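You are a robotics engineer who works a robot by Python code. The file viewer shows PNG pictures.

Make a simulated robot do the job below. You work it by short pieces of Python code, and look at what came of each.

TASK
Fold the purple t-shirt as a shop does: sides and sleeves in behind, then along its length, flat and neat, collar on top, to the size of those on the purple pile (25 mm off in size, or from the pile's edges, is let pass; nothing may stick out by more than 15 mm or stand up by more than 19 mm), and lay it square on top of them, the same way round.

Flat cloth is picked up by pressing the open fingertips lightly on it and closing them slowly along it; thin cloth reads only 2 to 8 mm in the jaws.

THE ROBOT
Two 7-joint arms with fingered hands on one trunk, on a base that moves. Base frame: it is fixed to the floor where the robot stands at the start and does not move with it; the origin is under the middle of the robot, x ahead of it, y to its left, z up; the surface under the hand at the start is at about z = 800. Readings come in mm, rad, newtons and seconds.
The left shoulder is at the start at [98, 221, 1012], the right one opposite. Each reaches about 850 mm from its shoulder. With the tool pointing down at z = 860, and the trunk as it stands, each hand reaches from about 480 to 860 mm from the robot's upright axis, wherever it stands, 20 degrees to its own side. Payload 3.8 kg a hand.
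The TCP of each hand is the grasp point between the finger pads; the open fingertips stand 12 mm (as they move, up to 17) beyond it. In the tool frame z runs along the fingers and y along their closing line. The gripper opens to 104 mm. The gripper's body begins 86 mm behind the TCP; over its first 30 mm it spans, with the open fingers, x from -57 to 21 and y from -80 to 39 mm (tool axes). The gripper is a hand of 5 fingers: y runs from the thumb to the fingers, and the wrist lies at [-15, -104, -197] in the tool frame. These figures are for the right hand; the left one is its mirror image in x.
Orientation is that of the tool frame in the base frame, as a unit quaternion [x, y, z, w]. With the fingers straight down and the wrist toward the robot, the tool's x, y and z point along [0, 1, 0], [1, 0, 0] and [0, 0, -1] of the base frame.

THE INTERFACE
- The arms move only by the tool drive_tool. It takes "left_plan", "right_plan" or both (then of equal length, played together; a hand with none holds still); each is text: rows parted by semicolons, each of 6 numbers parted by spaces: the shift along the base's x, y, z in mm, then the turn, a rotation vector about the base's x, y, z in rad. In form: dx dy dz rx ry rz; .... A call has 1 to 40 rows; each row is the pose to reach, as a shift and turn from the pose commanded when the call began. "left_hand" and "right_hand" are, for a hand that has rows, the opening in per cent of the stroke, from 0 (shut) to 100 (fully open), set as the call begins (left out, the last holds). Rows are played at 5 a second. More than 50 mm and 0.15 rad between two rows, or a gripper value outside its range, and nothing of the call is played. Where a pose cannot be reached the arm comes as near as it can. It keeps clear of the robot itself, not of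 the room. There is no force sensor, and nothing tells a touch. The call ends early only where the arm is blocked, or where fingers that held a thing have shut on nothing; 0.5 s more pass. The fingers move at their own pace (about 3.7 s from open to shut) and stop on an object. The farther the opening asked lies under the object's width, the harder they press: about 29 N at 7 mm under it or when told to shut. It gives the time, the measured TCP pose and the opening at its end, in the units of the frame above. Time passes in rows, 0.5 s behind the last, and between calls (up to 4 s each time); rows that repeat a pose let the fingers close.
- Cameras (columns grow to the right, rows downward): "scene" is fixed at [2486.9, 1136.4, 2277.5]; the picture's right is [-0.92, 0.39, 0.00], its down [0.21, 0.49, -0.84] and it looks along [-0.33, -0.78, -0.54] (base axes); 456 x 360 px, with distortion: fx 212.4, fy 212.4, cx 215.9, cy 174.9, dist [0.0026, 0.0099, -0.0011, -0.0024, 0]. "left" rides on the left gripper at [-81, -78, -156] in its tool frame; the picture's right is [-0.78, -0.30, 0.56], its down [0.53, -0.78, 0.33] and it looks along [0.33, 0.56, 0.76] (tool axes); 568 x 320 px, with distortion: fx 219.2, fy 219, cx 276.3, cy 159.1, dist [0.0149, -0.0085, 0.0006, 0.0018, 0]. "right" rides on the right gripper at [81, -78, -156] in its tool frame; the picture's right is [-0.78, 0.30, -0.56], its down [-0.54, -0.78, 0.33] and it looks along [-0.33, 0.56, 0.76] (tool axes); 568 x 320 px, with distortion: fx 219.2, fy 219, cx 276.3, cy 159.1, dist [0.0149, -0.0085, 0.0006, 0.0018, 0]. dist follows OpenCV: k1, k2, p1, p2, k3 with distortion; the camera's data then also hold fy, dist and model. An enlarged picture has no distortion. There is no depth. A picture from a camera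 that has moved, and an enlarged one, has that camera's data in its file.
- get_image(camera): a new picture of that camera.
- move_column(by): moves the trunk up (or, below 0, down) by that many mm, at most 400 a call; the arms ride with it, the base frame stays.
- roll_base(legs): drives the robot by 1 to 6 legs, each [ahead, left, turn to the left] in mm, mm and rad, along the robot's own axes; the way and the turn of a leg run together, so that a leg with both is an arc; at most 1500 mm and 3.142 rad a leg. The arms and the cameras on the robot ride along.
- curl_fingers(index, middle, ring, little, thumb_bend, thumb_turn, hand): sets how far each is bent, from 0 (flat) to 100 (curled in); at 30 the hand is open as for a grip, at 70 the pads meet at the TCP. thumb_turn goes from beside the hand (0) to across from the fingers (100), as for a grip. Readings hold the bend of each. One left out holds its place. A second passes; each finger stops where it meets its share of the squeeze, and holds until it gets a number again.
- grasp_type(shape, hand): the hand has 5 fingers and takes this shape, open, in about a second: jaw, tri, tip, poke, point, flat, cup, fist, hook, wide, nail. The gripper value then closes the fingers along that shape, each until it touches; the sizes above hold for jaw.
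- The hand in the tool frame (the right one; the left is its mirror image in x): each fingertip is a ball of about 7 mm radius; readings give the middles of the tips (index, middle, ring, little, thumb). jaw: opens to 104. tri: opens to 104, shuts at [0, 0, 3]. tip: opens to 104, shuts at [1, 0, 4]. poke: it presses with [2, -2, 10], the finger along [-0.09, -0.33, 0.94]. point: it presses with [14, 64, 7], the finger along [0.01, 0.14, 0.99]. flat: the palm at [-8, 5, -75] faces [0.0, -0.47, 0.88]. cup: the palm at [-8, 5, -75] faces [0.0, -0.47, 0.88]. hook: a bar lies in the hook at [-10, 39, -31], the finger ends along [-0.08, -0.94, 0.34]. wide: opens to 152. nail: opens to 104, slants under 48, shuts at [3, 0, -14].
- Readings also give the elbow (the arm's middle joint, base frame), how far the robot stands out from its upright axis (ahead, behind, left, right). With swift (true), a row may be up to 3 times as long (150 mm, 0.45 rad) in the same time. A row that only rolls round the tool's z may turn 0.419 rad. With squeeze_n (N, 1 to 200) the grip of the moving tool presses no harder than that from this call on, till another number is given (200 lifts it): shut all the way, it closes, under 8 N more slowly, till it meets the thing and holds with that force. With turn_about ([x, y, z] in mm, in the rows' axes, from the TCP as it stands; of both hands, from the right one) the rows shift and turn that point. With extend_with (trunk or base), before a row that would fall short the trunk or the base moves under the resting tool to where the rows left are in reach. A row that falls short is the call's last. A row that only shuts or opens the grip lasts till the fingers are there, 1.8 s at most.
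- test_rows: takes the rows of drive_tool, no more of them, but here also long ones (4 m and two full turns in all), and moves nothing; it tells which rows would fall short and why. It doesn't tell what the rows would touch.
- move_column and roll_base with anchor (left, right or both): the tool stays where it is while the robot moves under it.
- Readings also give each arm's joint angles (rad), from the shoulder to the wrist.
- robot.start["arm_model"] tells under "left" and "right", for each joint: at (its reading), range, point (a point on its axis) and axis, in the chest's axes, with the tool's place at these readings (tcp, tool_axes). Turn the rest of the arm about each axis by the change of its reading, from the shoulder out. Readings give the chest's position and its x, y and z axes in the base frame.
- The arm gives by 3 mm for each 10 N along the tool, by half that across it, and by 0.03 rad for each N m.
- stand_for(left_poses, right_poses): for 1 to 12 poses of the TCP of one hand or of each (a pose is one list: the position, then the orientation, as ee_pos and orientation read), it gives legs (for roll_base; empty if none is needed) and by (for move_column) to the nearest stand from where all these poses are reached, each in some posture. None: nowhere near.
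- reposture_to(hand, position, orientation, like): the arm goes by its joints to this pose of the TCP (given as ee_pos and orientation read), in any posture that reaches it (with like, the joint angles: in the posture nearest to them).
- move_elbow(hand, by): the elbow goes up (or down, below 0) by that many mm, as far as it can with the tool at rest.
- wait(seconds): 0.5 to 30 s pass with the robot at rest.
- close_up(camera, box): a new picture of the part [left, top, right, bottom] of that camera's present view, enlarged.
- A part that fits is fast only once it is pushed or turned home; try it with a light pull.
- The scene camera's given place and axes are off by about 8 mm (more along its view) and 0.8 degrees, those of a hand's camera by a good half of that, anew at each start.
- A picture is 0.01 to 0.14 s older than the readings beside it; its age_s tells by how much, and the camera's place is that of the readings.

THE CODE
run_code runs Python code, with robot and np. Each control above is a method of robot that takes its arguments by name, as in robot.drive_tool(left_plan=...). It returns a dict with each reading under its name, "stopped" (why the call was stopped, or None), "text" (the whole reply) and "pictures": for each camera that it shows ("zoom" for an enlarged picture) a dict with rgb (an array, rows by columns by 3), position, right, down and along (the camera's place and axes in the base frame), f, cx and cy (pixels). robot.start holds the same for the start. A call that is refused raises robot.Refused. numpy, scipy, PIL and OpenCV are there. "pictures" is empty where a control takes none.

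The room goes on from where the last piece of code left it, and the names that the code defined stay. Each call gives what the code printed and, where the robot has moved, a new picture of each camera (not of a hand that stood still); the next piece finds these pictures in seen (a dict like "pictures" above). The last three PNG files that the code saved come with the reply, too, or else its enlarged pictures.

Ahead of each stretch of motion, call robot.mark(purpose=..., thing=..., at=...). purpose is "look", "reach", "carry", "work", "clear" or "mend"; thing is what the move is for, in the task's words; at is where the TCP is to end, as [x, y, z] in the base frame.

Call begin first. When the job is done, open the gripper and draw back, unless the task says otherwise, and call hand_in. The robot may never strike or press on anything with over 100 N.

Request:
begin()

```text
The code runs in /workdir/runs/start0.
t: 0.0
left_ee_pos: [488.0, 346.9, 1110.5]
left_orientation: [0.708, 0.706, -0.001, -0.004]
left_width: 103.7
left_shape: jaw
left_bend: [30.0, 30.0, 30.0, 30.0, 30.0, 97.0]
left_fingertips: [[-5.8, 57.8, 3.5], [11.5, 58.9, 5.0], [28.2, 60.1, -0.1], [43.8, 57.1, -19.1], [0.0, -58.6, 1.7]]
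left_joint angles: [2.62, 1.285, -1.491, 1.785, 1.634, -1.733, 0.503]
left_elbow: [179.0, 493.1, 1087.7]
right_ee_pos: [492.9, -93.2, 1030.9]
right_orientation: [0.709, 0.705, -0.002, 0.002]
right_width: 103.7
right_shape: jaw
right_bend: [30.0, 30.0, 30.0, 30.0, 30.0, 97.0]
right_fingertips: [[6.3, 58.4, 2.5], [-10.9, 59.1, 4.0], [-27.2, 59.0, 0.4], [-42.9, 56.5, -19.1], [0.3, -60.3, 2.3]]
right_joint angles: [2.33, 0.771, -1.361, 2.026, -1.674, 1.703, -1.908]
right_elbow: [302.1, -404.1, 1117.1]
trunk travel left (down, up): [-109.0, 348.0]
robot x, y, heading: [-2.6, -1.7, 0.002]
stands out: [560.0, 320.0, 560.0, 470.0]
chest position: [60.1, 0.0, 1024.2]
chest axes: [[0.9509, 0.0, -0.3096], [0.0, 1.0, -0.0001], [0.3096, 0.0001, 0.9509]]
at 0 s; pictures: scene, right, left
```

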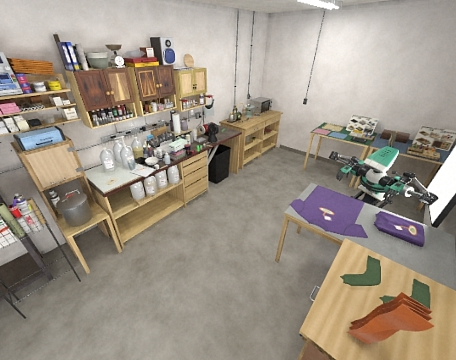

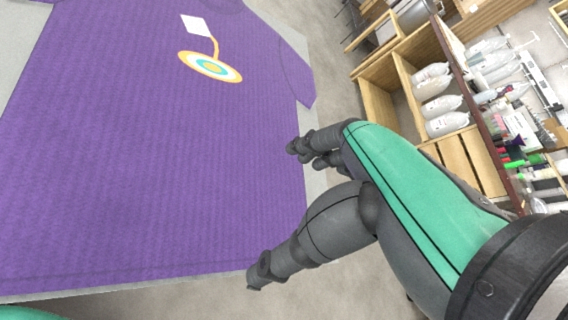

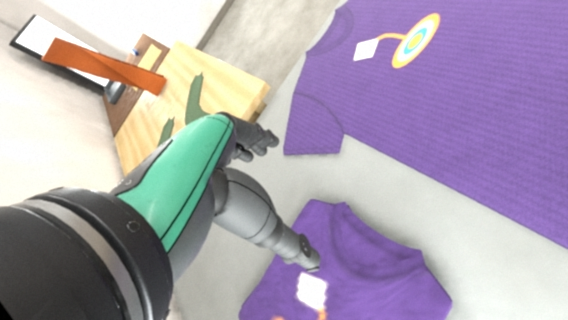

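```python
import numpy as np, cv2
from PIL import Image
print(robot.start.keys())
for k,v in robot.start['pictures'].items():
    print(k,{a:b for a,b in v.items() if a!='rgb'})
print(robot.start['arm_model'])
r=robot.close_up(camera='scene',box=[270,160,440,290])
print(r['text'])
z=r['pictures']['zoom']; print({a:b for a,b in z.items() if a!='rgb'}, z['rgb'].shape)
```

```text
dict_keys(['stopped', 'text', 't', 'left_ee_pos', 'left_orientation', 'left_width', 'left_shape', 'left_bend', 'left_fingertips', 'left_joint angles', 'left_elbow', 'right_ee_pos', 'right_orientation', 'right_width', 'right_shape', 'right_bend', 'right_fingertips', 'right_joint angles', 'right_elbow', 'trunk travel left (down, up)', 'robot x, y, heading', 'stands out', 'chest position', 'chest axes', 'pictures', 'arm_model'])
scene {'position': array([2486.9, 1136.4, 2277.5]), 'right': array([-0.9194,  0.3932,  0.    ]), 'down': array([ 0.2112,  0.4939, -0.8435]), 'along': array([-0.3317, -0.7756, -0.5371]), 'f': 212.4, 'cx': 215.9, 'cy': 174.9, 'fy': 212.4, 'dist': array([ 0.0026,  0.0099, -0.0011, -0.0024,  0.    ]), 'model': 'radial', 'age_s': 0.118}
right {'position': array([ 417.1,  -11.2, 1186.1]), 'right': array([ 0.291 , -0.7741,  0.5622]), 'down': array([-0.7798, -0.5323, -0.3293]), 'along': array([ 0.5542, -0.3426, -0.7585]), 'f': 219.2, 'cx': 276.3, 'cy': 159.1, 'fy': 219.0, 'dist': array([ 0.0149, -0.0085,  0.0006,  0.0018,  0.    ]), 'model': 'radial', 'age_s': 0.121}
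left {'position': array([ 411.2,  264.6, 1266.3]), 'right': array([-0.3023, -0.7742, -0.556 ]), 'down': array([-0.7775,  0.5378, -0.3259]), 'along': array([ 0.5513,  0.3338, -0.7646]), 'f': 219.2, 'cx': 276.3, 'cy': 159.1, 'fy': 219.0, 'dist': array([ 0.0149, -0.0085,  0.0006,  0.0018,  0.    ]), 'model': 'radial', 'age_s': 0.111}
{'left': {'at': [2.61887, 1.28369, -1.49069, 1.78477, 1.63398, -1.73241, 0.50248], 'range': [[-1.15192, 2.96706], [-0.40143, 2.56563], [-2.56563, 2.56563], [0.03491, 2.51327], [-2.86234, 2.86234], [-2.00713, 2.00713], [-3.00197, 3.00197]], 'point': [[39.6, 152.0, 0.2], [39.6, 221.0, 0.2], [52.0, 305.1, 21.7], [92.9, 492.8, 97.6], [138.2, 468.4, 193.7], [220.3, 361.4, 371.3], [265.2, 361.5, 339.5]], 'axis': [[0.0, -1.0, -0.0001], [-0.8666, 0.0, 0.4989], [-0.1412, -0.9591, -0.2454], [0.9022, -0.0226, -0.4307], [-0.3683, 0.4795, -0.7965], [-0.281, -0.8741, -0.3962], [-0.8155, -0.0002, 0.5788]], 'slides': [False, False, False, False, False, False, False], 'tcp': [379.6, 346.7, 214.9], 'tool_axes': [[0.0026, 1.0, 0.0041], [0.953, -0.0037, 0.3029], [0.3029, 0.0031, -0.953]]}, 'right': {'at': [2.33089, 0.77178, -1.36118, 2.02615, -1.67325, 1.70274, -1.90695], 'range': [[-1.15192, 2.96706], [-0.40143, 2.56563], [-2.56563, 2.56563], [0.03491, 2.51327], [-2.86234, 2.86234], [-2.00713, 2.00713], [-3.00197, 3.00197]], 'point': [[39.6, -152.1, 0.2], [39.6, -221.2, 0.2], [85.1, -282.3, 43.4], [201.6, -404.1, 162.7], [229.1, -315.3, 219.7], [248.5, -106.5, 295.6], [293.6, -106.9, 264.1]], 'axis': [[0.0, -1.0, -0.0001], [0.6892, 0.0001, -0.7246], [0.5193, -0.6975, 0.4938], [-0.7792, -0.1492, 0.6087], [0.0868, 0.9362, 0.3405], [-0.5377, 0.3318, -0.7751], [0.82, -0.0084, -0.5724]], 'slides': [False, False, False, False, False, False, False], 'tcp': [409.1, -93.3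, 140.5], 'tool_axes': [[0.008, 1.0, -0.0032], [0.9506, -0.0066, 0.3104], [0.3104, -0.0056, -0.9506]]}}
2.71 times; it has an f, cx and cy of its own
{'position': array([2486.9, 1136.4, 2277.5]), 'right': array([-0.9194,  0.3932,  0.    ]), 'down': array([ 0.2112,  0.4939, -0.8435]), 'along': array([-0.3317, -0.7756, -0.5371]), 'f': 575.5, 'cx': -146.9, 'cy': 43.8, 'age_s': 0.118} (360, 456, 3)
at 0 s; pictures: 002_zoom.png
```

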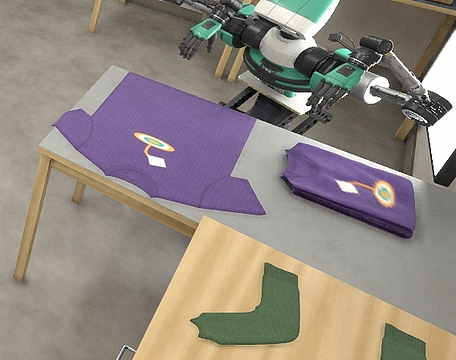

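```python
def proj(pic,P):
    P=np.asarray(P,float); d=P-pic['position']
    x=d@pic['right']; y=d@pic['down']; z=d@pic['along']
    z=np.where(z>1,z,np.nan)
    a=x/z;b=y/z
    if 'dist' in pic and pic['dist'] is not None:
        k1,k2,p1,p2,k3=pic['dist']; r2=a*a+b*b
        rad=1+k1*r2+k2*r2*r2+k3*r2**3
        a2=a*rad+2*p1*a*b+p2*(r2+2*a*a); b2=b*rad+p1*(r2+2*b*b)+2*p2*a*b
        bad=r2>4
        a=np.where(bad,np.nan,a2);b=np.where(bad,np.nan,b2)
    return np.stack([pic['cx']+pic['f']*a, pic['cy']+pic.get('fy',pic['f'])*b],-1)
def ray(pic,uv):
    u,v=uv
    a=(u-pic['cx'])/pic['f']; b=(v-pic['cy'])/pic.get('fy',pic['f'])
    if 'dist' in pic and pic['dist'] is not None:
        o=cv2.undistortPoints(np.array([[[a,b]]],float),np.eye(3),np.array(pic['dist'],float))[0,0]
        a,b=o
    d=a*pic['right']+b*pic['down']+pic['along']
    return d/np.linalg.norm(d)
def onz(pic,uv,z=800):
    d=ray(pic,uv); p=pic['position']
    return p+d*(z-p[2])/d[2]
def tri(obs):
    A=np.zeros((3,3));b=np.zeros(3)
    for pic,uv in obs:
        d=ray(pic,uv);M=np.eye(3)-np.outer(d,d);A+=M;b+=M@pic['position']
    P=np.linalg.solve(A,b)
    return P,[float(np.linalg.norm(np.cross(P-pic['position'],ray(pic,uv)))) for pic,uv in obs]
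def top(pic,z=800,xr=(250,1250),yr=(-650,850),s=0.7,grid=100,name=None):
    xs=np.arange(xr[1],xr[0],-1/s); ys=np.arange(yr[1],yr[0],-1/s)
    Y,X=np.meshgrid(ys,xs)
    uv=proj(pic,np.stack([X,Y,np.full_like(X,z)],-1))
    uv=np.nan_to_num(uv,nan=-1000).astype(np.float32)
    im=cv2.remap(np.ascontiguousarray(pic['rgb']),uv[...,0],uv[...,1],cv2.INTER_CUBIC)
    if grid:
        o=im.copy()
        for x in range(int(np.ceil(xr[0]/grid)*grid),int(xr[1])+1,grid):
            r=int(round((xr[1]-x)*s)); cv2.line(o,(0,r),(o.shape[1],r),(0,255,255),1)
        for y in range(int(np.ceil(yr[0]/grid)*grid),int(yr[1])+1,grid):
            c=int(round((yr[1]-y)*s)); cv2.line(o,(c,0),(c,o.shape[0]),(0,255,255),1)
        im=cv2.addWeighted(im,0.7,o,0.3,0)
        for x in range(int(np.ceil(xr[0]/grid)*grid),int(xr[1])+1,grid):
            r=int(round((xr[1]-x)*s)); cv2.putText(im,str(x),(2,r-2),0,0.4,(255,0,0),1)
        for y in range(int(np.ceil(yr[0]/grid)*grid),int(yr[1])+1,grid):
            c=int(round((yr[1]-y)*s)); cv2.putText(im,str(y),(c+2,12),0,0.4,(255,0,0),1)
    if name: Image.fromarray(im).save(name)
    return im
S0=robot.start['pictures']
zs=r['pictures']['zoom']
top(zs,name='t_s.png');top(S0['left'],name='t_l.png');top(S0['right'],name='t_r.png');
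```

```text
at 0 s; pictures: t_s.png, t_l.png, t_r.png
```

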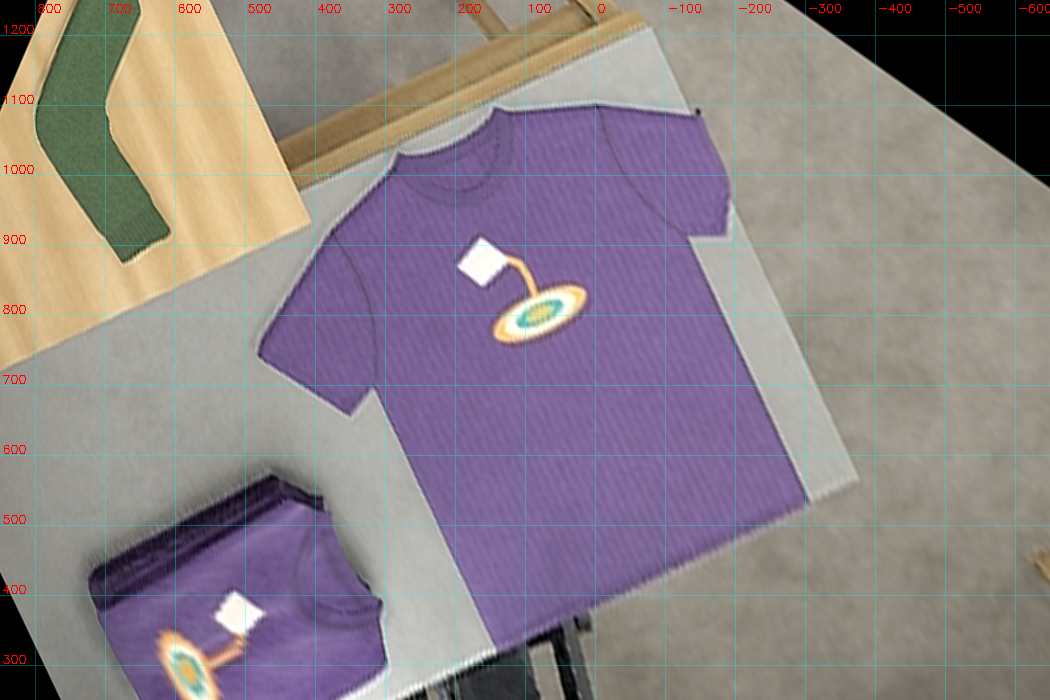

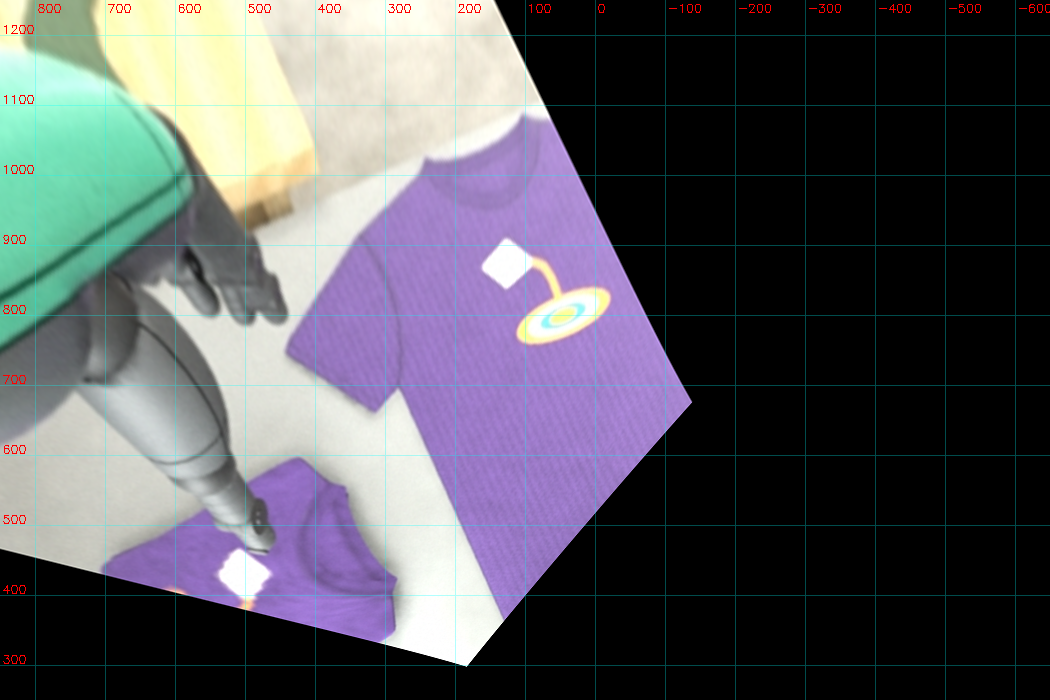

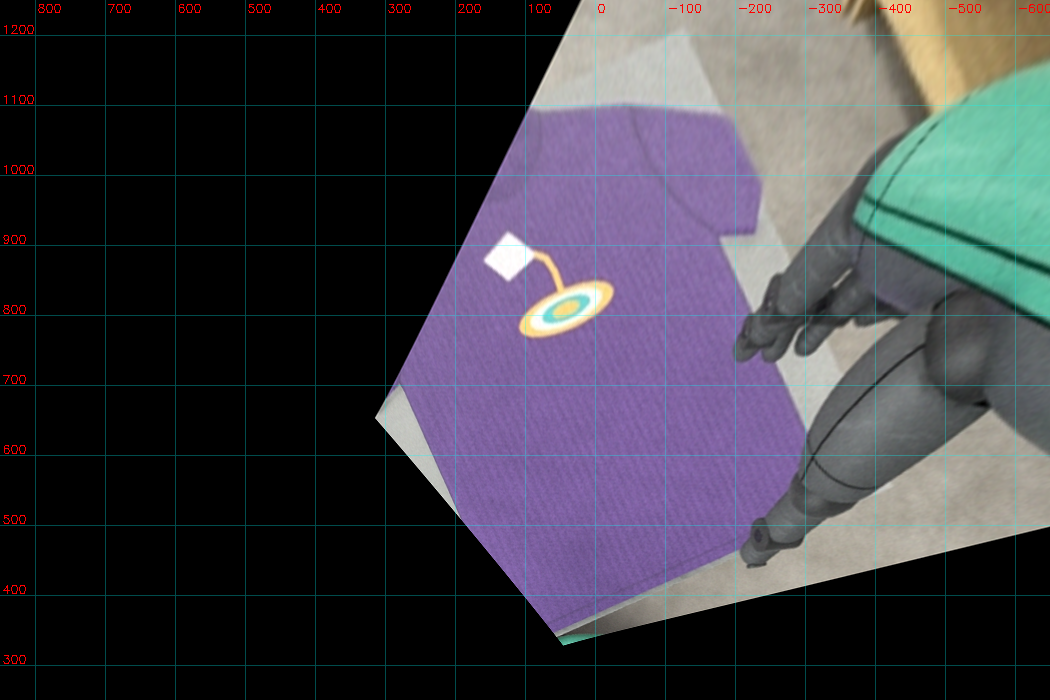

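```python
Z={}
Z['pile']=robot.close_up(camera='scene',box=[362,198,438,258])['pictures']['zoom']
Z['shirt']=robot.close_up(camera='scene',box=[280,175,380,254])['pictures']['zoom']
Z['wide']=robot.close_up(camera='scene',box=[250,130,456,293])['pictures']['zoom']
for k in Z: Image.fromarray(Z[k]['rgb']).resize((912,720),Image.BICUBIC).save(f'z_{k}.png')
```

```text
at 0 s; pictures: z_pile.png, z_shirt.png, z_wide.png
```

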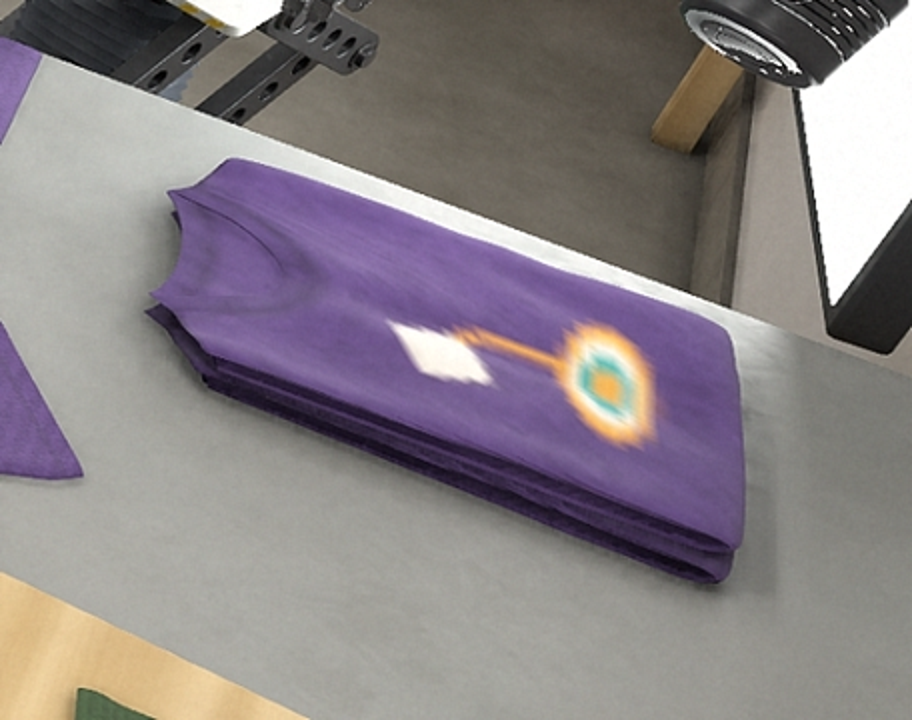

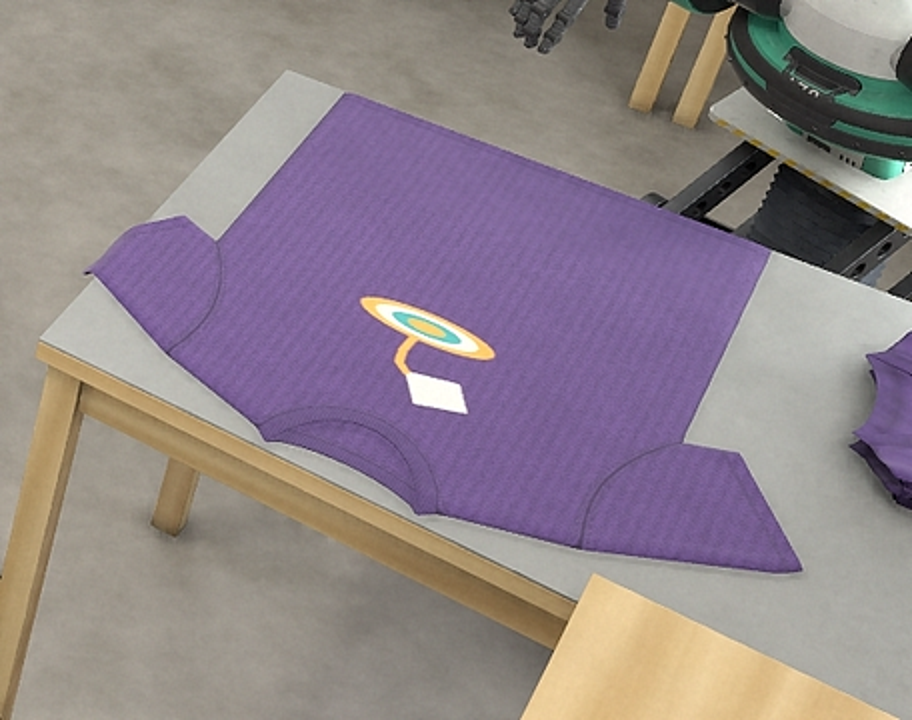

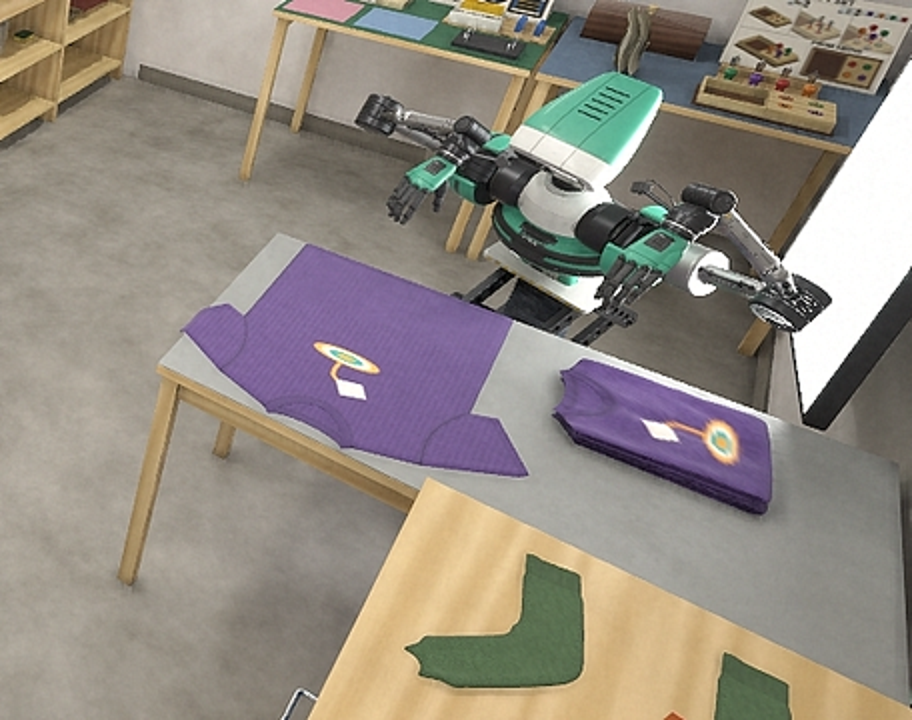

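```python
Z['L1']=robot.close_up(camera='left',box=[260,0,568,174])['pictures']['zoom']
Z['L2']=robot.close_up(camera='left',box=[220,170,486,320])['pictures']['zoom']
Z['R1']=robot.close_up(camera='right',box=[100,0,350,141])['pictures']['zoom']
for k in ['L1','L2','R1']:
    print(Z[k]['rgb'].shape)
    Image.fromarray(Z[k]['rgb']).resize((1136,640),Image.BICUBIC).save(f'z_{k}.png')
```

```text
(319, 568, 3)
(319, 568, 3)
(319, 568, 3)
at 0 s; pictures: z_L1.png, z_L2.png, z_R1.png
```

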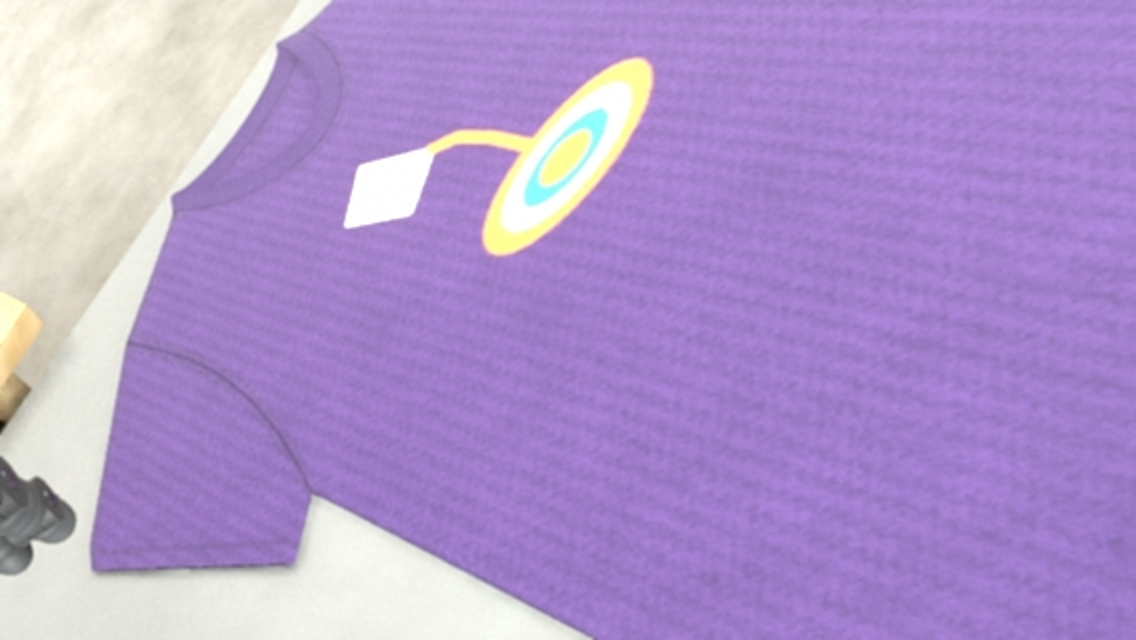

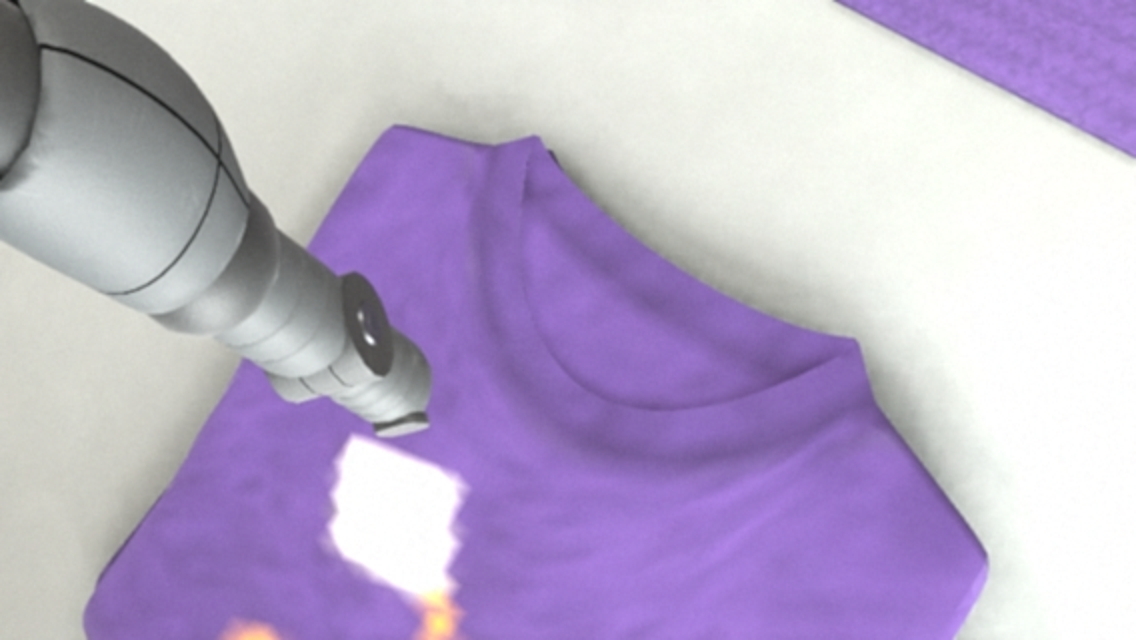

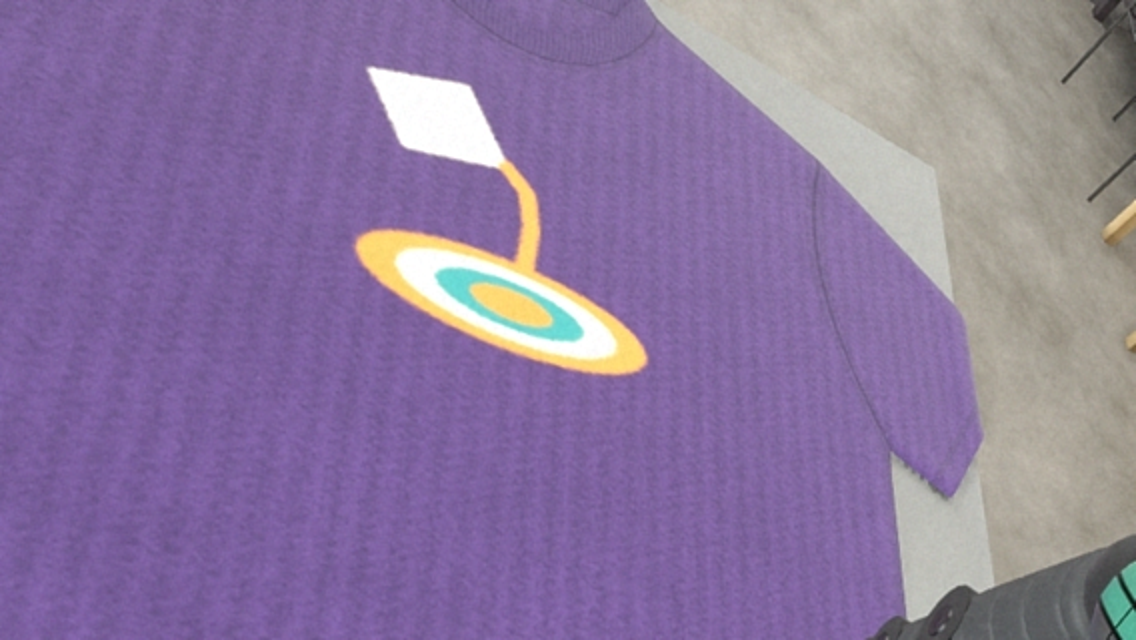

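```python
from scipy.optimize import least_squares
from scipy.spatial.transform import Rotation as Rot
def h(pic,U,V,W,H):
    hh,ww=pic['rgb'].shape[:2]
    return ((U+.5)*ww/W-.5,(V+.5)*hh/H-.5)
sc=dict(dS=(407,373),dH=(459,380),dL=(468,414),dC=(414,405),el=(427,327),apL=(684,443),slL=(739,453),stL=(803,570),shL=(582,548),cL=(419,514),cR=(266,441),shR=(170,353),apR=(217,242),slR=(187,216),hR=(347,93),hL=(770,251))
l1=dict(dS=(433,149),dH=(412,215),dL=(344,228),dC=(359,165),el=(566,157),apL=(312,492),slL=(295,565),stL=(93,571),shL=(129,342),cL=(172,197),cR=(277,44))
r1=dict(dL=(367,67),dC=(470,85),dS=(505,168),dH=(402,147),el=(511,305),shR=(820,162),apR=(890,452),slR=(951,499))
obs=[('s',Z['shirt'],k,h(Z['shirt'],*v,912,720)) for k,v in sc.items()]+[('l',Z['L1'],k,h(Z['L1'],*v,1136,640)) for k,v in l1.items()]+[('r',Z['R1'],k,h(Z['R1'],*v,1136,640)) for k,v in r1.items()]
def corr(pic,c):
    # c: rotation in camera axes (rad), shift in camera axes (mm)
    M=np.stack([pic['right'],pic['down'],pic['along']],1)
    U,_,Vt=np.linalg.svd(M);M=U@Vt
    M2=M@Rot.from_rotvec(c[:3]).as_matrix()
    p=dict(pic);p['right'],p['down'],p['along']=M2.T;p['position']=pic['position']+M@c[3:6]
    return p
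names=list(sc)
def res(x):
    C={'s':x[0:6],'l':x[6:12],'r':x[12:18]};z=x[18];P=dict(zip(names,x[19:].reshape(-1,2)))
    o=[]
    for c,pic,k,uv in obs:
        o+=list((proj(corr(pic,C[c]),[*P[k],z])-uv)/0.7)
    o+=list(C['s']/[.01,.01,.01,6,6,10])+list(C['l']/[.007,.007,.007,4,4,4])+list(C['r']/[.007,.007,.007,4,4,4])+[(z-803)/6]
    return np.array(o)
x0=np.r_[np.zeros(18),803,np.concatenate([onz(Z['shirt'],h(Z['shirt'],*sc[k],912,720))[:2] for k in names])]
s=least_squares(res,x0,x_scale='jac');x=s.x
np.set_printoptions(precision=4,suppress=True,linewidth=150)
print(x[:18].reshape(3,6),x[18],np.round(s.fun,1))
CC={'scene':x[0:6],'left':x[6:12],'right':x[12:18]}
PP=dict(zip(names,x[19:].reshape(-1,2)))
for k in PP: print(k,PP[k].round(1))
a=(PP['apL']+PP['apR'])/2-(PP['hL']+PP['hR'])/2; print(np.degrees(np.arctan2(a[1],a[0])))
b=PP['hL']-PP['hR'];print(np.degrees(np.arctan2(b[1],b[0]))-90,np.linalg.norm(b))
for nm,uv in dict(far=(39,341),near=(288,70)).items(): print(nm,onz(corr(Z['shirt'],CC['scene']),h(Z['shirt'],*uv,912,720),800))
```

```text
[[ 0.0093 -0.0062  0.0084 -2.7026 -4.1282 10.6379]
 [-0.0024 -0.0059 -0.0024 -4.1965  0.4671 -3.3411]
 [ 0.0057 -0.0105 -0.0063 -1.6155  0.1594  2.4869]] 797.3257521961018 [ 0.3 -0.1  1.2  3.6  0.   0.5 -0.7 -0.3  0.3  1.2  0.1 -0.7  0.5 -0.5  0.  -0.4 -1.3 -1.   0.1 -0.2  0.2 -0.4 -0.7 -1.2  0.5 -1.  -0.6  0.5  0.
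 -0.   0.  -0.   0.1  0.2  0.6 -0.7  0.8 -0.3  0.5  0.6 -0.3 -0.2 -0.3 -0.1 -0.1 -0.3 -0.3 -0.  -0.9  1.3 -0.2 -0.1 -0.3 -0.2 -0.1 -0.5 -0.  -0.4
  0.3 -0.2  0.4  0.6  0.1  0.6 -0.8 -0.2  0.2 -0.4 -0.4  0.3  0.9 -0.6  0.8 -0.5 -0.7  1.1 -0.3 -0.8 -0.3 -1.   0.1 -0.8  0.8 -1.5 -0.9 -0.4  0.
  0.6 -0.9]
dS [883.1  92.8]
dH [845.5 130.3]
dL [875.1 166.8]
dC [916.4 132. ]
el [806.1  48.3]
apL [701.9 287. ]
slL [662.7 320.2]
stL [750.5 452.5]
shL [922.8 345.5]
cL [1033.4  250.2]
cR [1099.  110.]
shR [1097.1  -39.1]
apR [ 909.8 -168.4]
slR [ 912.  -219.6]
hR [ 533.1 -340.3]
hL [329.3 109.2]
25.01382613769197
24.385866064765523 493.53478682508666
far [1220.4192 -108.6218  800.    ]
near [ 567.342  -411.0349  800.    ]
at 0 s; pictures: none, as the robot has not moved
```

```python
TH=np.radians(24.6); EU=np.array([np.cos(TH),np.sin(TH),0]); EV=np.array([-np.sin(TH),np.cos(TH),0]); EZ=np.array([0,0,1.])
RT=np.stack([EU,EV,EZ],1)
def B(p): return np.asarray(p,float)@RT.T
def T(p): return np.asarray(p,float)@RT
def topT(pic,z=798,ur=(250,1150),vr=(-750,950),s=0.7,grid=100,name=None,marks=()):
    xs=np.arange(ur[1],ur[0],-1/s); ys=np.arange(vr[1],vr[0],-1/s)
    Y,X=np.meshgrid(ys,xs)
    uv=proj(pic,B(np.stack([X,Y,np.full_like(X,z)],-1)))
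    uv=np.nan_to_num(uv,nan=-1000).astype(np.float32)
    im=cv2.remap(np.ascontiguousarray(pic['rgb']),uv[...,0],uv[...,1],cv2.INTER_CUBIC)
    if grid:
        o=im.copy()
        for x in range(int(np.ceil(ur[0]/grid)*grid),int(ur[1])+1,grid):
            r=int(round((ur[1]-x)*s)); cv2.line(o,(0,r),(o.shape[1],r),(0,255,255),1)
        for y in range(int(np.ceil(vr[0]/grid)*grid),int(vr[1])+1,grid):
            c=int(round((vr[1]-y)*s)); cv2.line(o,(c,0),(c,o.shape[0]),(0,255,255),1)
        im=cv2.addWeighted(im,0.72,o,0.28,0)
        for x in range(int(np.ceil(ur[0]/grid)*grid),int(ur[1])+1,grid):
            r=int(round((ur[1]-x)*s)); cv2.putText(im,str(x),(2,r-2),0,0.4,(255,0,0),1)
        for y in range(int(np.ceil(vr[0]/grid)*grid),int(vr[1])+1,grid):
            c=int(round((vr[1]-y)*s)); cv2.putText(im,str(y),(c+2,12),0,0.4,(255,0,0),1)
    for m in marks:
        cv2.circle(im,(int(round((vr[1]-m[1])*s)),int(round((ur[1]-m[0])*s))),3,(255,0,0),1)
    if name: Image.fromarray(im).save(name)
    return im
for k in PP: print(k,T([*PP[k],798]).round(0))
topT(corr(Z['wide'],CC['scene']),name='a.png',vr=(-750,1200),s=0.65);
zp=corr(Z['pile'],CC['scene']); zl=corr(Z['L2'],CC['left'])
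for nm,a,b in [('collar far',(151,294),(540,136)),('collar near',(168,191),(856,338)),('sh far',(213,355),(394,125)),('sh near',(230,158),(988,560)),('dia',(388,321),(465,482))]:
    P,e=tri([(zp,h(zp,*a,912,720)),(zl,h(zl,*b,1136,640))]);print(nm,T(P).round(0),np.round(e,1))
topT(zp,z=840,ur=(350,800),vr=(0,550),s=2,grid=50,name='b.png');
```

```text
dS [ 842. -283.  798.]
dH [ 823. -234.  798.]
dL [ 865. -213.  798.]
dC [ 888. -261.  798.]
el [ 753. -292.  798.]
apL [758. -31. 798.]
slL [736.  15. 798.]
stL [871.  99. 798.]
shL [983. -70. 798.]
cL [1044. -203.  798.]
cR [1045. -357.  798.]
shR [ 981. -492.  798.]
apR [ 757. -532.  798.]
slR [ 738. -579.  798.]
hR [ 343. -531.  798.]
hL [345. -38. 798.]
collar far [649.  96. 815.] [0.3 0.3]
collar near [505.  83. 816.] [1. 1.]
sh far [710. 141. 826.] [2.7 2.7]
sh near [440. 114. 827.] [2.8 2.8]
dia [580. 236. 827.] [0.2 0.2]
at 0 s; pictures: a.png, b.png
```

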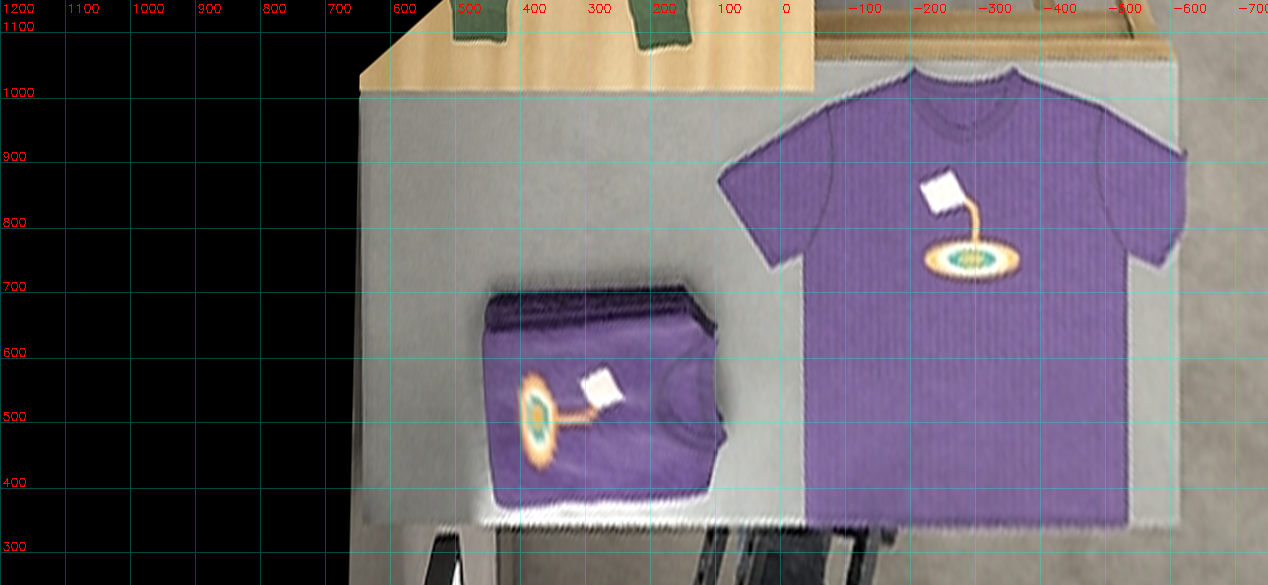

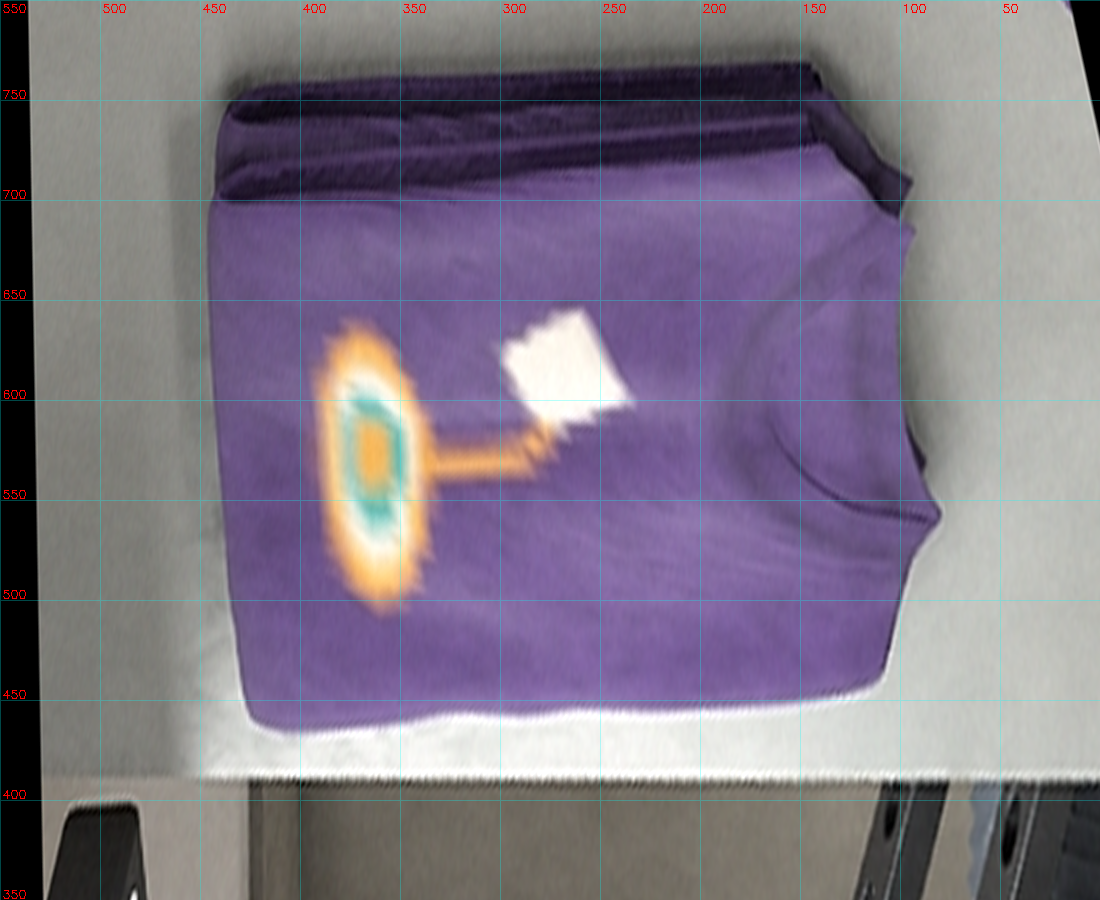

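```python
def zoom(cam,box,name=None,k=2):
    p=robot.close_up(camera=cam,box=[int(b) for b in box])['pictures']['zoom']
    if name:
        hh,ww=p['rgb'].shape[:2]; Image.fromarray(p['rgb']).resize((int(ww*k),int(hh*k)),Image.BICUBIC).save(name)
    return p
a=zoom('right',[0,255,115,320]);b=zoom('left',[270,125,365,179]);c=zoom('left',[290,0,390,60]);d=zoom('right',[250,70,345,124])
Image.fromarray(np.vstack([np.hstack([a['rgb'][:315],b['rgb'][:315]]),np.hstack([c['rgb'][:315],d['rgb'][:315]])])).save('a.png')
zoom('scene',[330,140,456,240],'b.png');
zoom('scene',[228,120,456,300],'c.png');
```

```text
at 0 s; pictures: a.png, b.png, c.png
```

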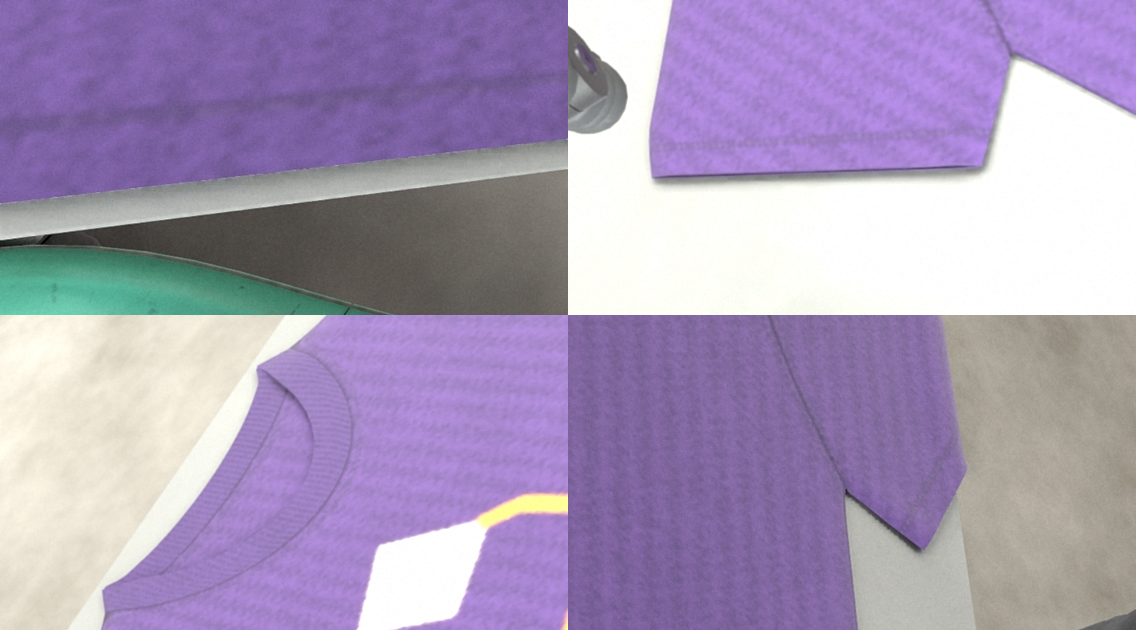

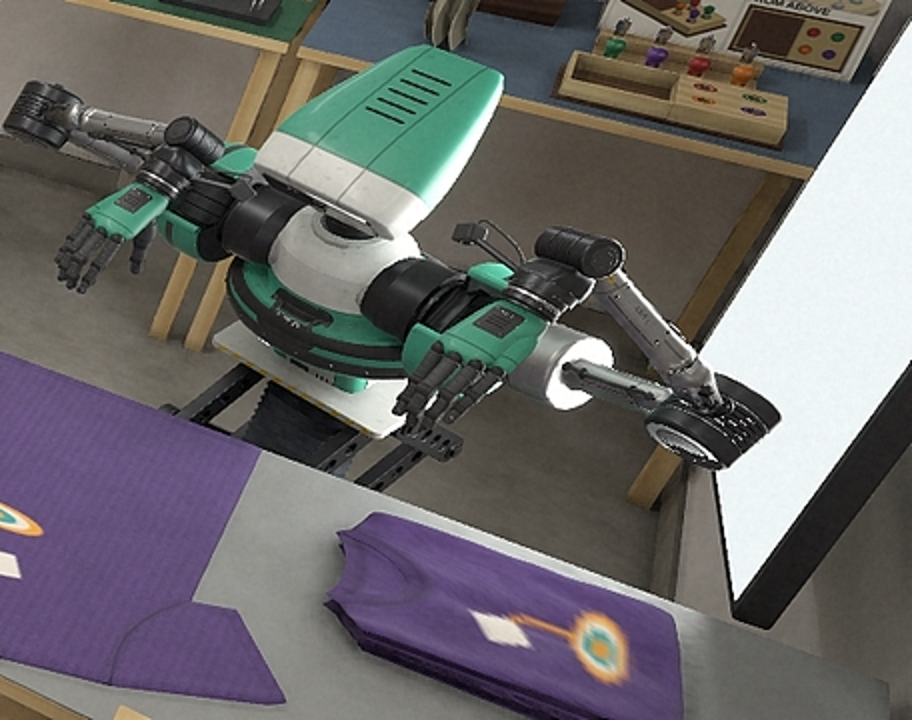

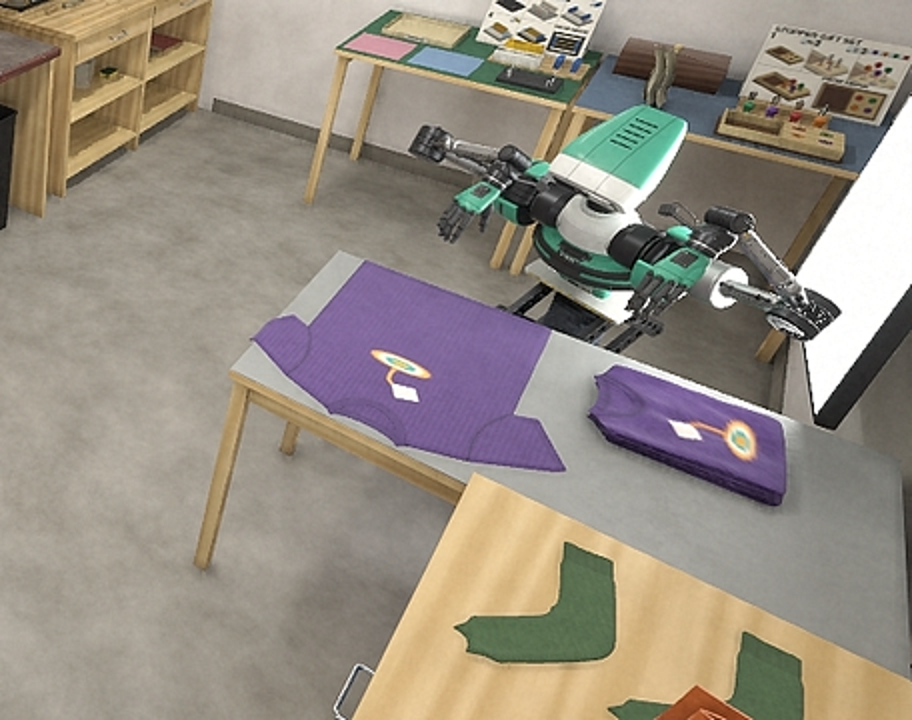

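```python
sp=corr(S0['scene'],CC['scene'])
topT(sp,z=0,ur=(-2000,2000),vr=(-2800,1200),s=0.24,grid=500,name='a.png');
zc=corr(zoom('scene',[228,120,456,300]),CC['scene'])
def pt(pic,U,V,z,W=912,H=720): return T(onz(pic,h(pic,U,V,W,H),z)).round(0)
def pv(pic,U,V,v,ax=1,W=912,H=720):
    d=T(ray(pic,h(pic,U,V,W,H)));p=T(pic['position']);return (p+d*(v-p[ax])/d[ax]).round(0)
for nm,(U,V) in dict(leg_far=(203,568),leg_near=(288,452),rear1=(308,202),rear2=(497,266),rear3=(516,273),rear4=(762,360)).items(): print(nm,pt(zc,U,V,0))
zb=corr(zoom('scene',[330,140,456,240]),CC['scene'])
print('wall foot',pt(zb,690,470,0),pt(zb,683,555,0))
for v in (600,650): print('panel',v,pv(zb,735,622,v),pv(zb,713,465,v),pv(zb,900,20,v),pv(zb,775,625,v),pv(zb,911,440,v))
for z in (600,650,700,750,800):print('plate',z,onz(zb,h(zb,213,337,912,720),z).round(0),onz(zb,h(zb,380,437,912,720),z).round(0))
for z in (100,200,300):print('frame',z,onz(zb,h(zb,160,412,912,720),z).round(0),onz(zb,h(zb,458,445,912,720),z).round(0))
print('wood corner',pt(zc,472,474,798),[T(onz(S0['left'],(270,88),z)).round(0) for z in (800,830,860)],[pt(zc,472,474,z) for z in (800,830,860)])
```

```text
leg_far [1033. -574.    0.]
leg_near [ 417. -581.    0.]
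rear1 [-1287. -1233.     0.]
rear2 [-1298.  -347.     0.]
rear3 [-1294.  -268.     0.]
rear4 [-1278.   604.     0.]
wall foot [-1495.   681.     0.] [-1133.   686.     0.]
panel 600 [-136.  600.  506.] [-859.  600.  368.] [-1668.   600.  1013.] [ 33. 600. 629.] [ 24. 600. 964.]
panel 650 [-371.  650.  361.] [-1152.   650.   212.] [-2028.   650.   910.] [-187.  650.  495.] [-197.  650.  857.]
plate 600 [-185. -288.  600.] [-175.   32.  600.]
plate 650 [-106. -246.  650.] [-96.  65. 650.]
plate 700 [ -26. -204.  700.] [-16.  97. 700.]
plate 750 [  54. -162.  750.] [ 63. 130. 750.]
plate 800 [ 133. -119.  800.] [142. 163. 800.]
frame 100 [-605. -553.  100.] [-1097.  -207.   100.]
frame 200 [-463. -476.  200.] [-932. -146.  200.]
frame 300 [-321. -399.  300.] [-768.  -85.  300.]
wood corner [1020.  -53.  798.] [array([1075.,  -56.,  800.]), array([1037.,  -48.,  830.]), array([999., -40., 860.])] [array([1023.,  -53.,  800.]), array([1057.,  -52.,  830.]), array([1092.,  -51.,  860.])]
at 0 s; pictures: a.png
```

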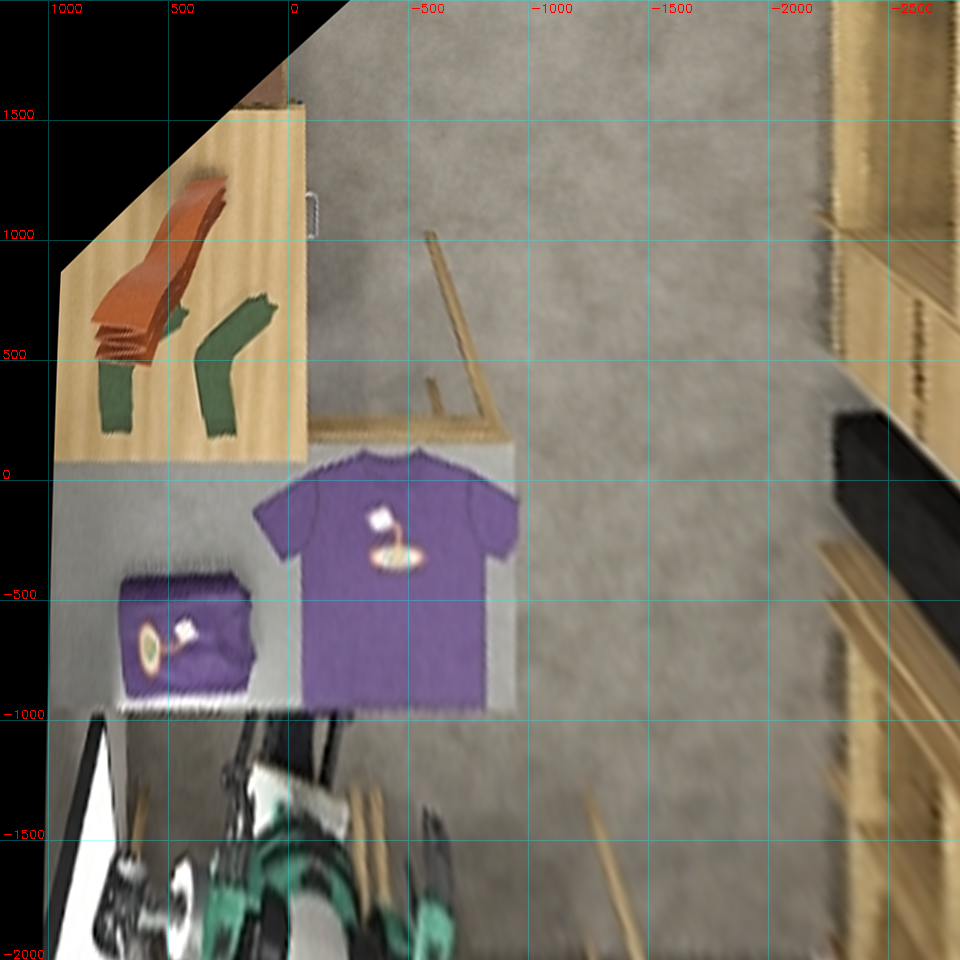

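```python
AM=robot.start['arm_model']
def fk(side,q):
    m=AM[side]; R=np.eye(3); t=np.zeros(3); pts=[]
    for i in range(7):
        p=np.array(m['point'][i]); a=np.array(m['axis'][i]); a=a/np.linalg.norm(a)
        pts.append(R@p+t)
        Ri=Rot.from_rotvec(a*(q[i]-m['at'][i])).as_matrix()
        t=R@(p-Ri@p)+t; R=R@Ri
    return R@np.array(m['tcp'])+t, R@np.array(m['tool_axes']).T, np.array(pts)
R0=np.array([[0,1,0],[1,0,0],[0,0,-1.]]).T   # tool axes as columns, fingers down, wrist toward -x
def tool(yawT,tilt=0,roll=0):
    # yawT: direction of tool y in the table frame (deg); tilt>0: fingers point ahead (along tool y), wrist lower; roll about the closing line
    return Rot.from_euler('z',np.radians(yawT)+TH).as_matrix()@Rot.from_euler('y',-np.radians(tilt)).as_matrix()@Rot.from_euler('x',np.radians(roll)).as_matrix()@R0
def pose(pT,R): return list(map(float,B(pT)))+list(map(float,Rot.from_matrix(R).as_quat()))
for s_ in ('left','right'):
    p,R,pts=fk(s_,AM[s_]['at']); print(s_,p,np.linalg.norm(pts[3]-pts[1]),np.linalg.norm(pts[5]-pts[3]),np.linalg.norm(pts[6]-pts[5]), (pts[5]-p)@R)
print(tool(90,30))
for tl in (0,15):
    r=robot.stand_for(left_poses=[pose([365,-145,812],tool(90,tl))],right_poses=[pose([997,-145,812],tool(90,tl))]);print(r['text'])
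r=robot.stand_for(left_poses=[pose([365,-145,812],tool(90,0)),pose([365,-570,825],tool(90,20))],right_poses=[pose([997,-145,812],tool(90,0)),pose([997,-570,825],tool(90,20))]);print(r)
```

```text
left [379.6 346.7 214.9] 293.60328676634396 329.25432419332026 55.02054161856278 [  14.9271 -104.4937 -197.2556]
right [409.1 -93.3 140.5] 293.43254761529096 329.2837378310687 55.01290757631342 [ -14.9811 -104.4362 -197.2144]
[[-0.9092 -0.3605 -0.2081]
 [-0.4163  0.7874  0.4546]
 [ 0.      0.5    -0.866 ]]
legs: [[975.0, -450.0, 0.0], [0.0, 0.0, 1.571]]
by: 0.0
legs: [[975.0, -450.0, 0.0], [0.0, 0.0, 1.571]]
by: 0.0
{'stopped': None, 'text': 'legs: None\nby: None', 'legs': None, 'by': None, 'pictures': {}}
at 0 s; pictures: scene
```

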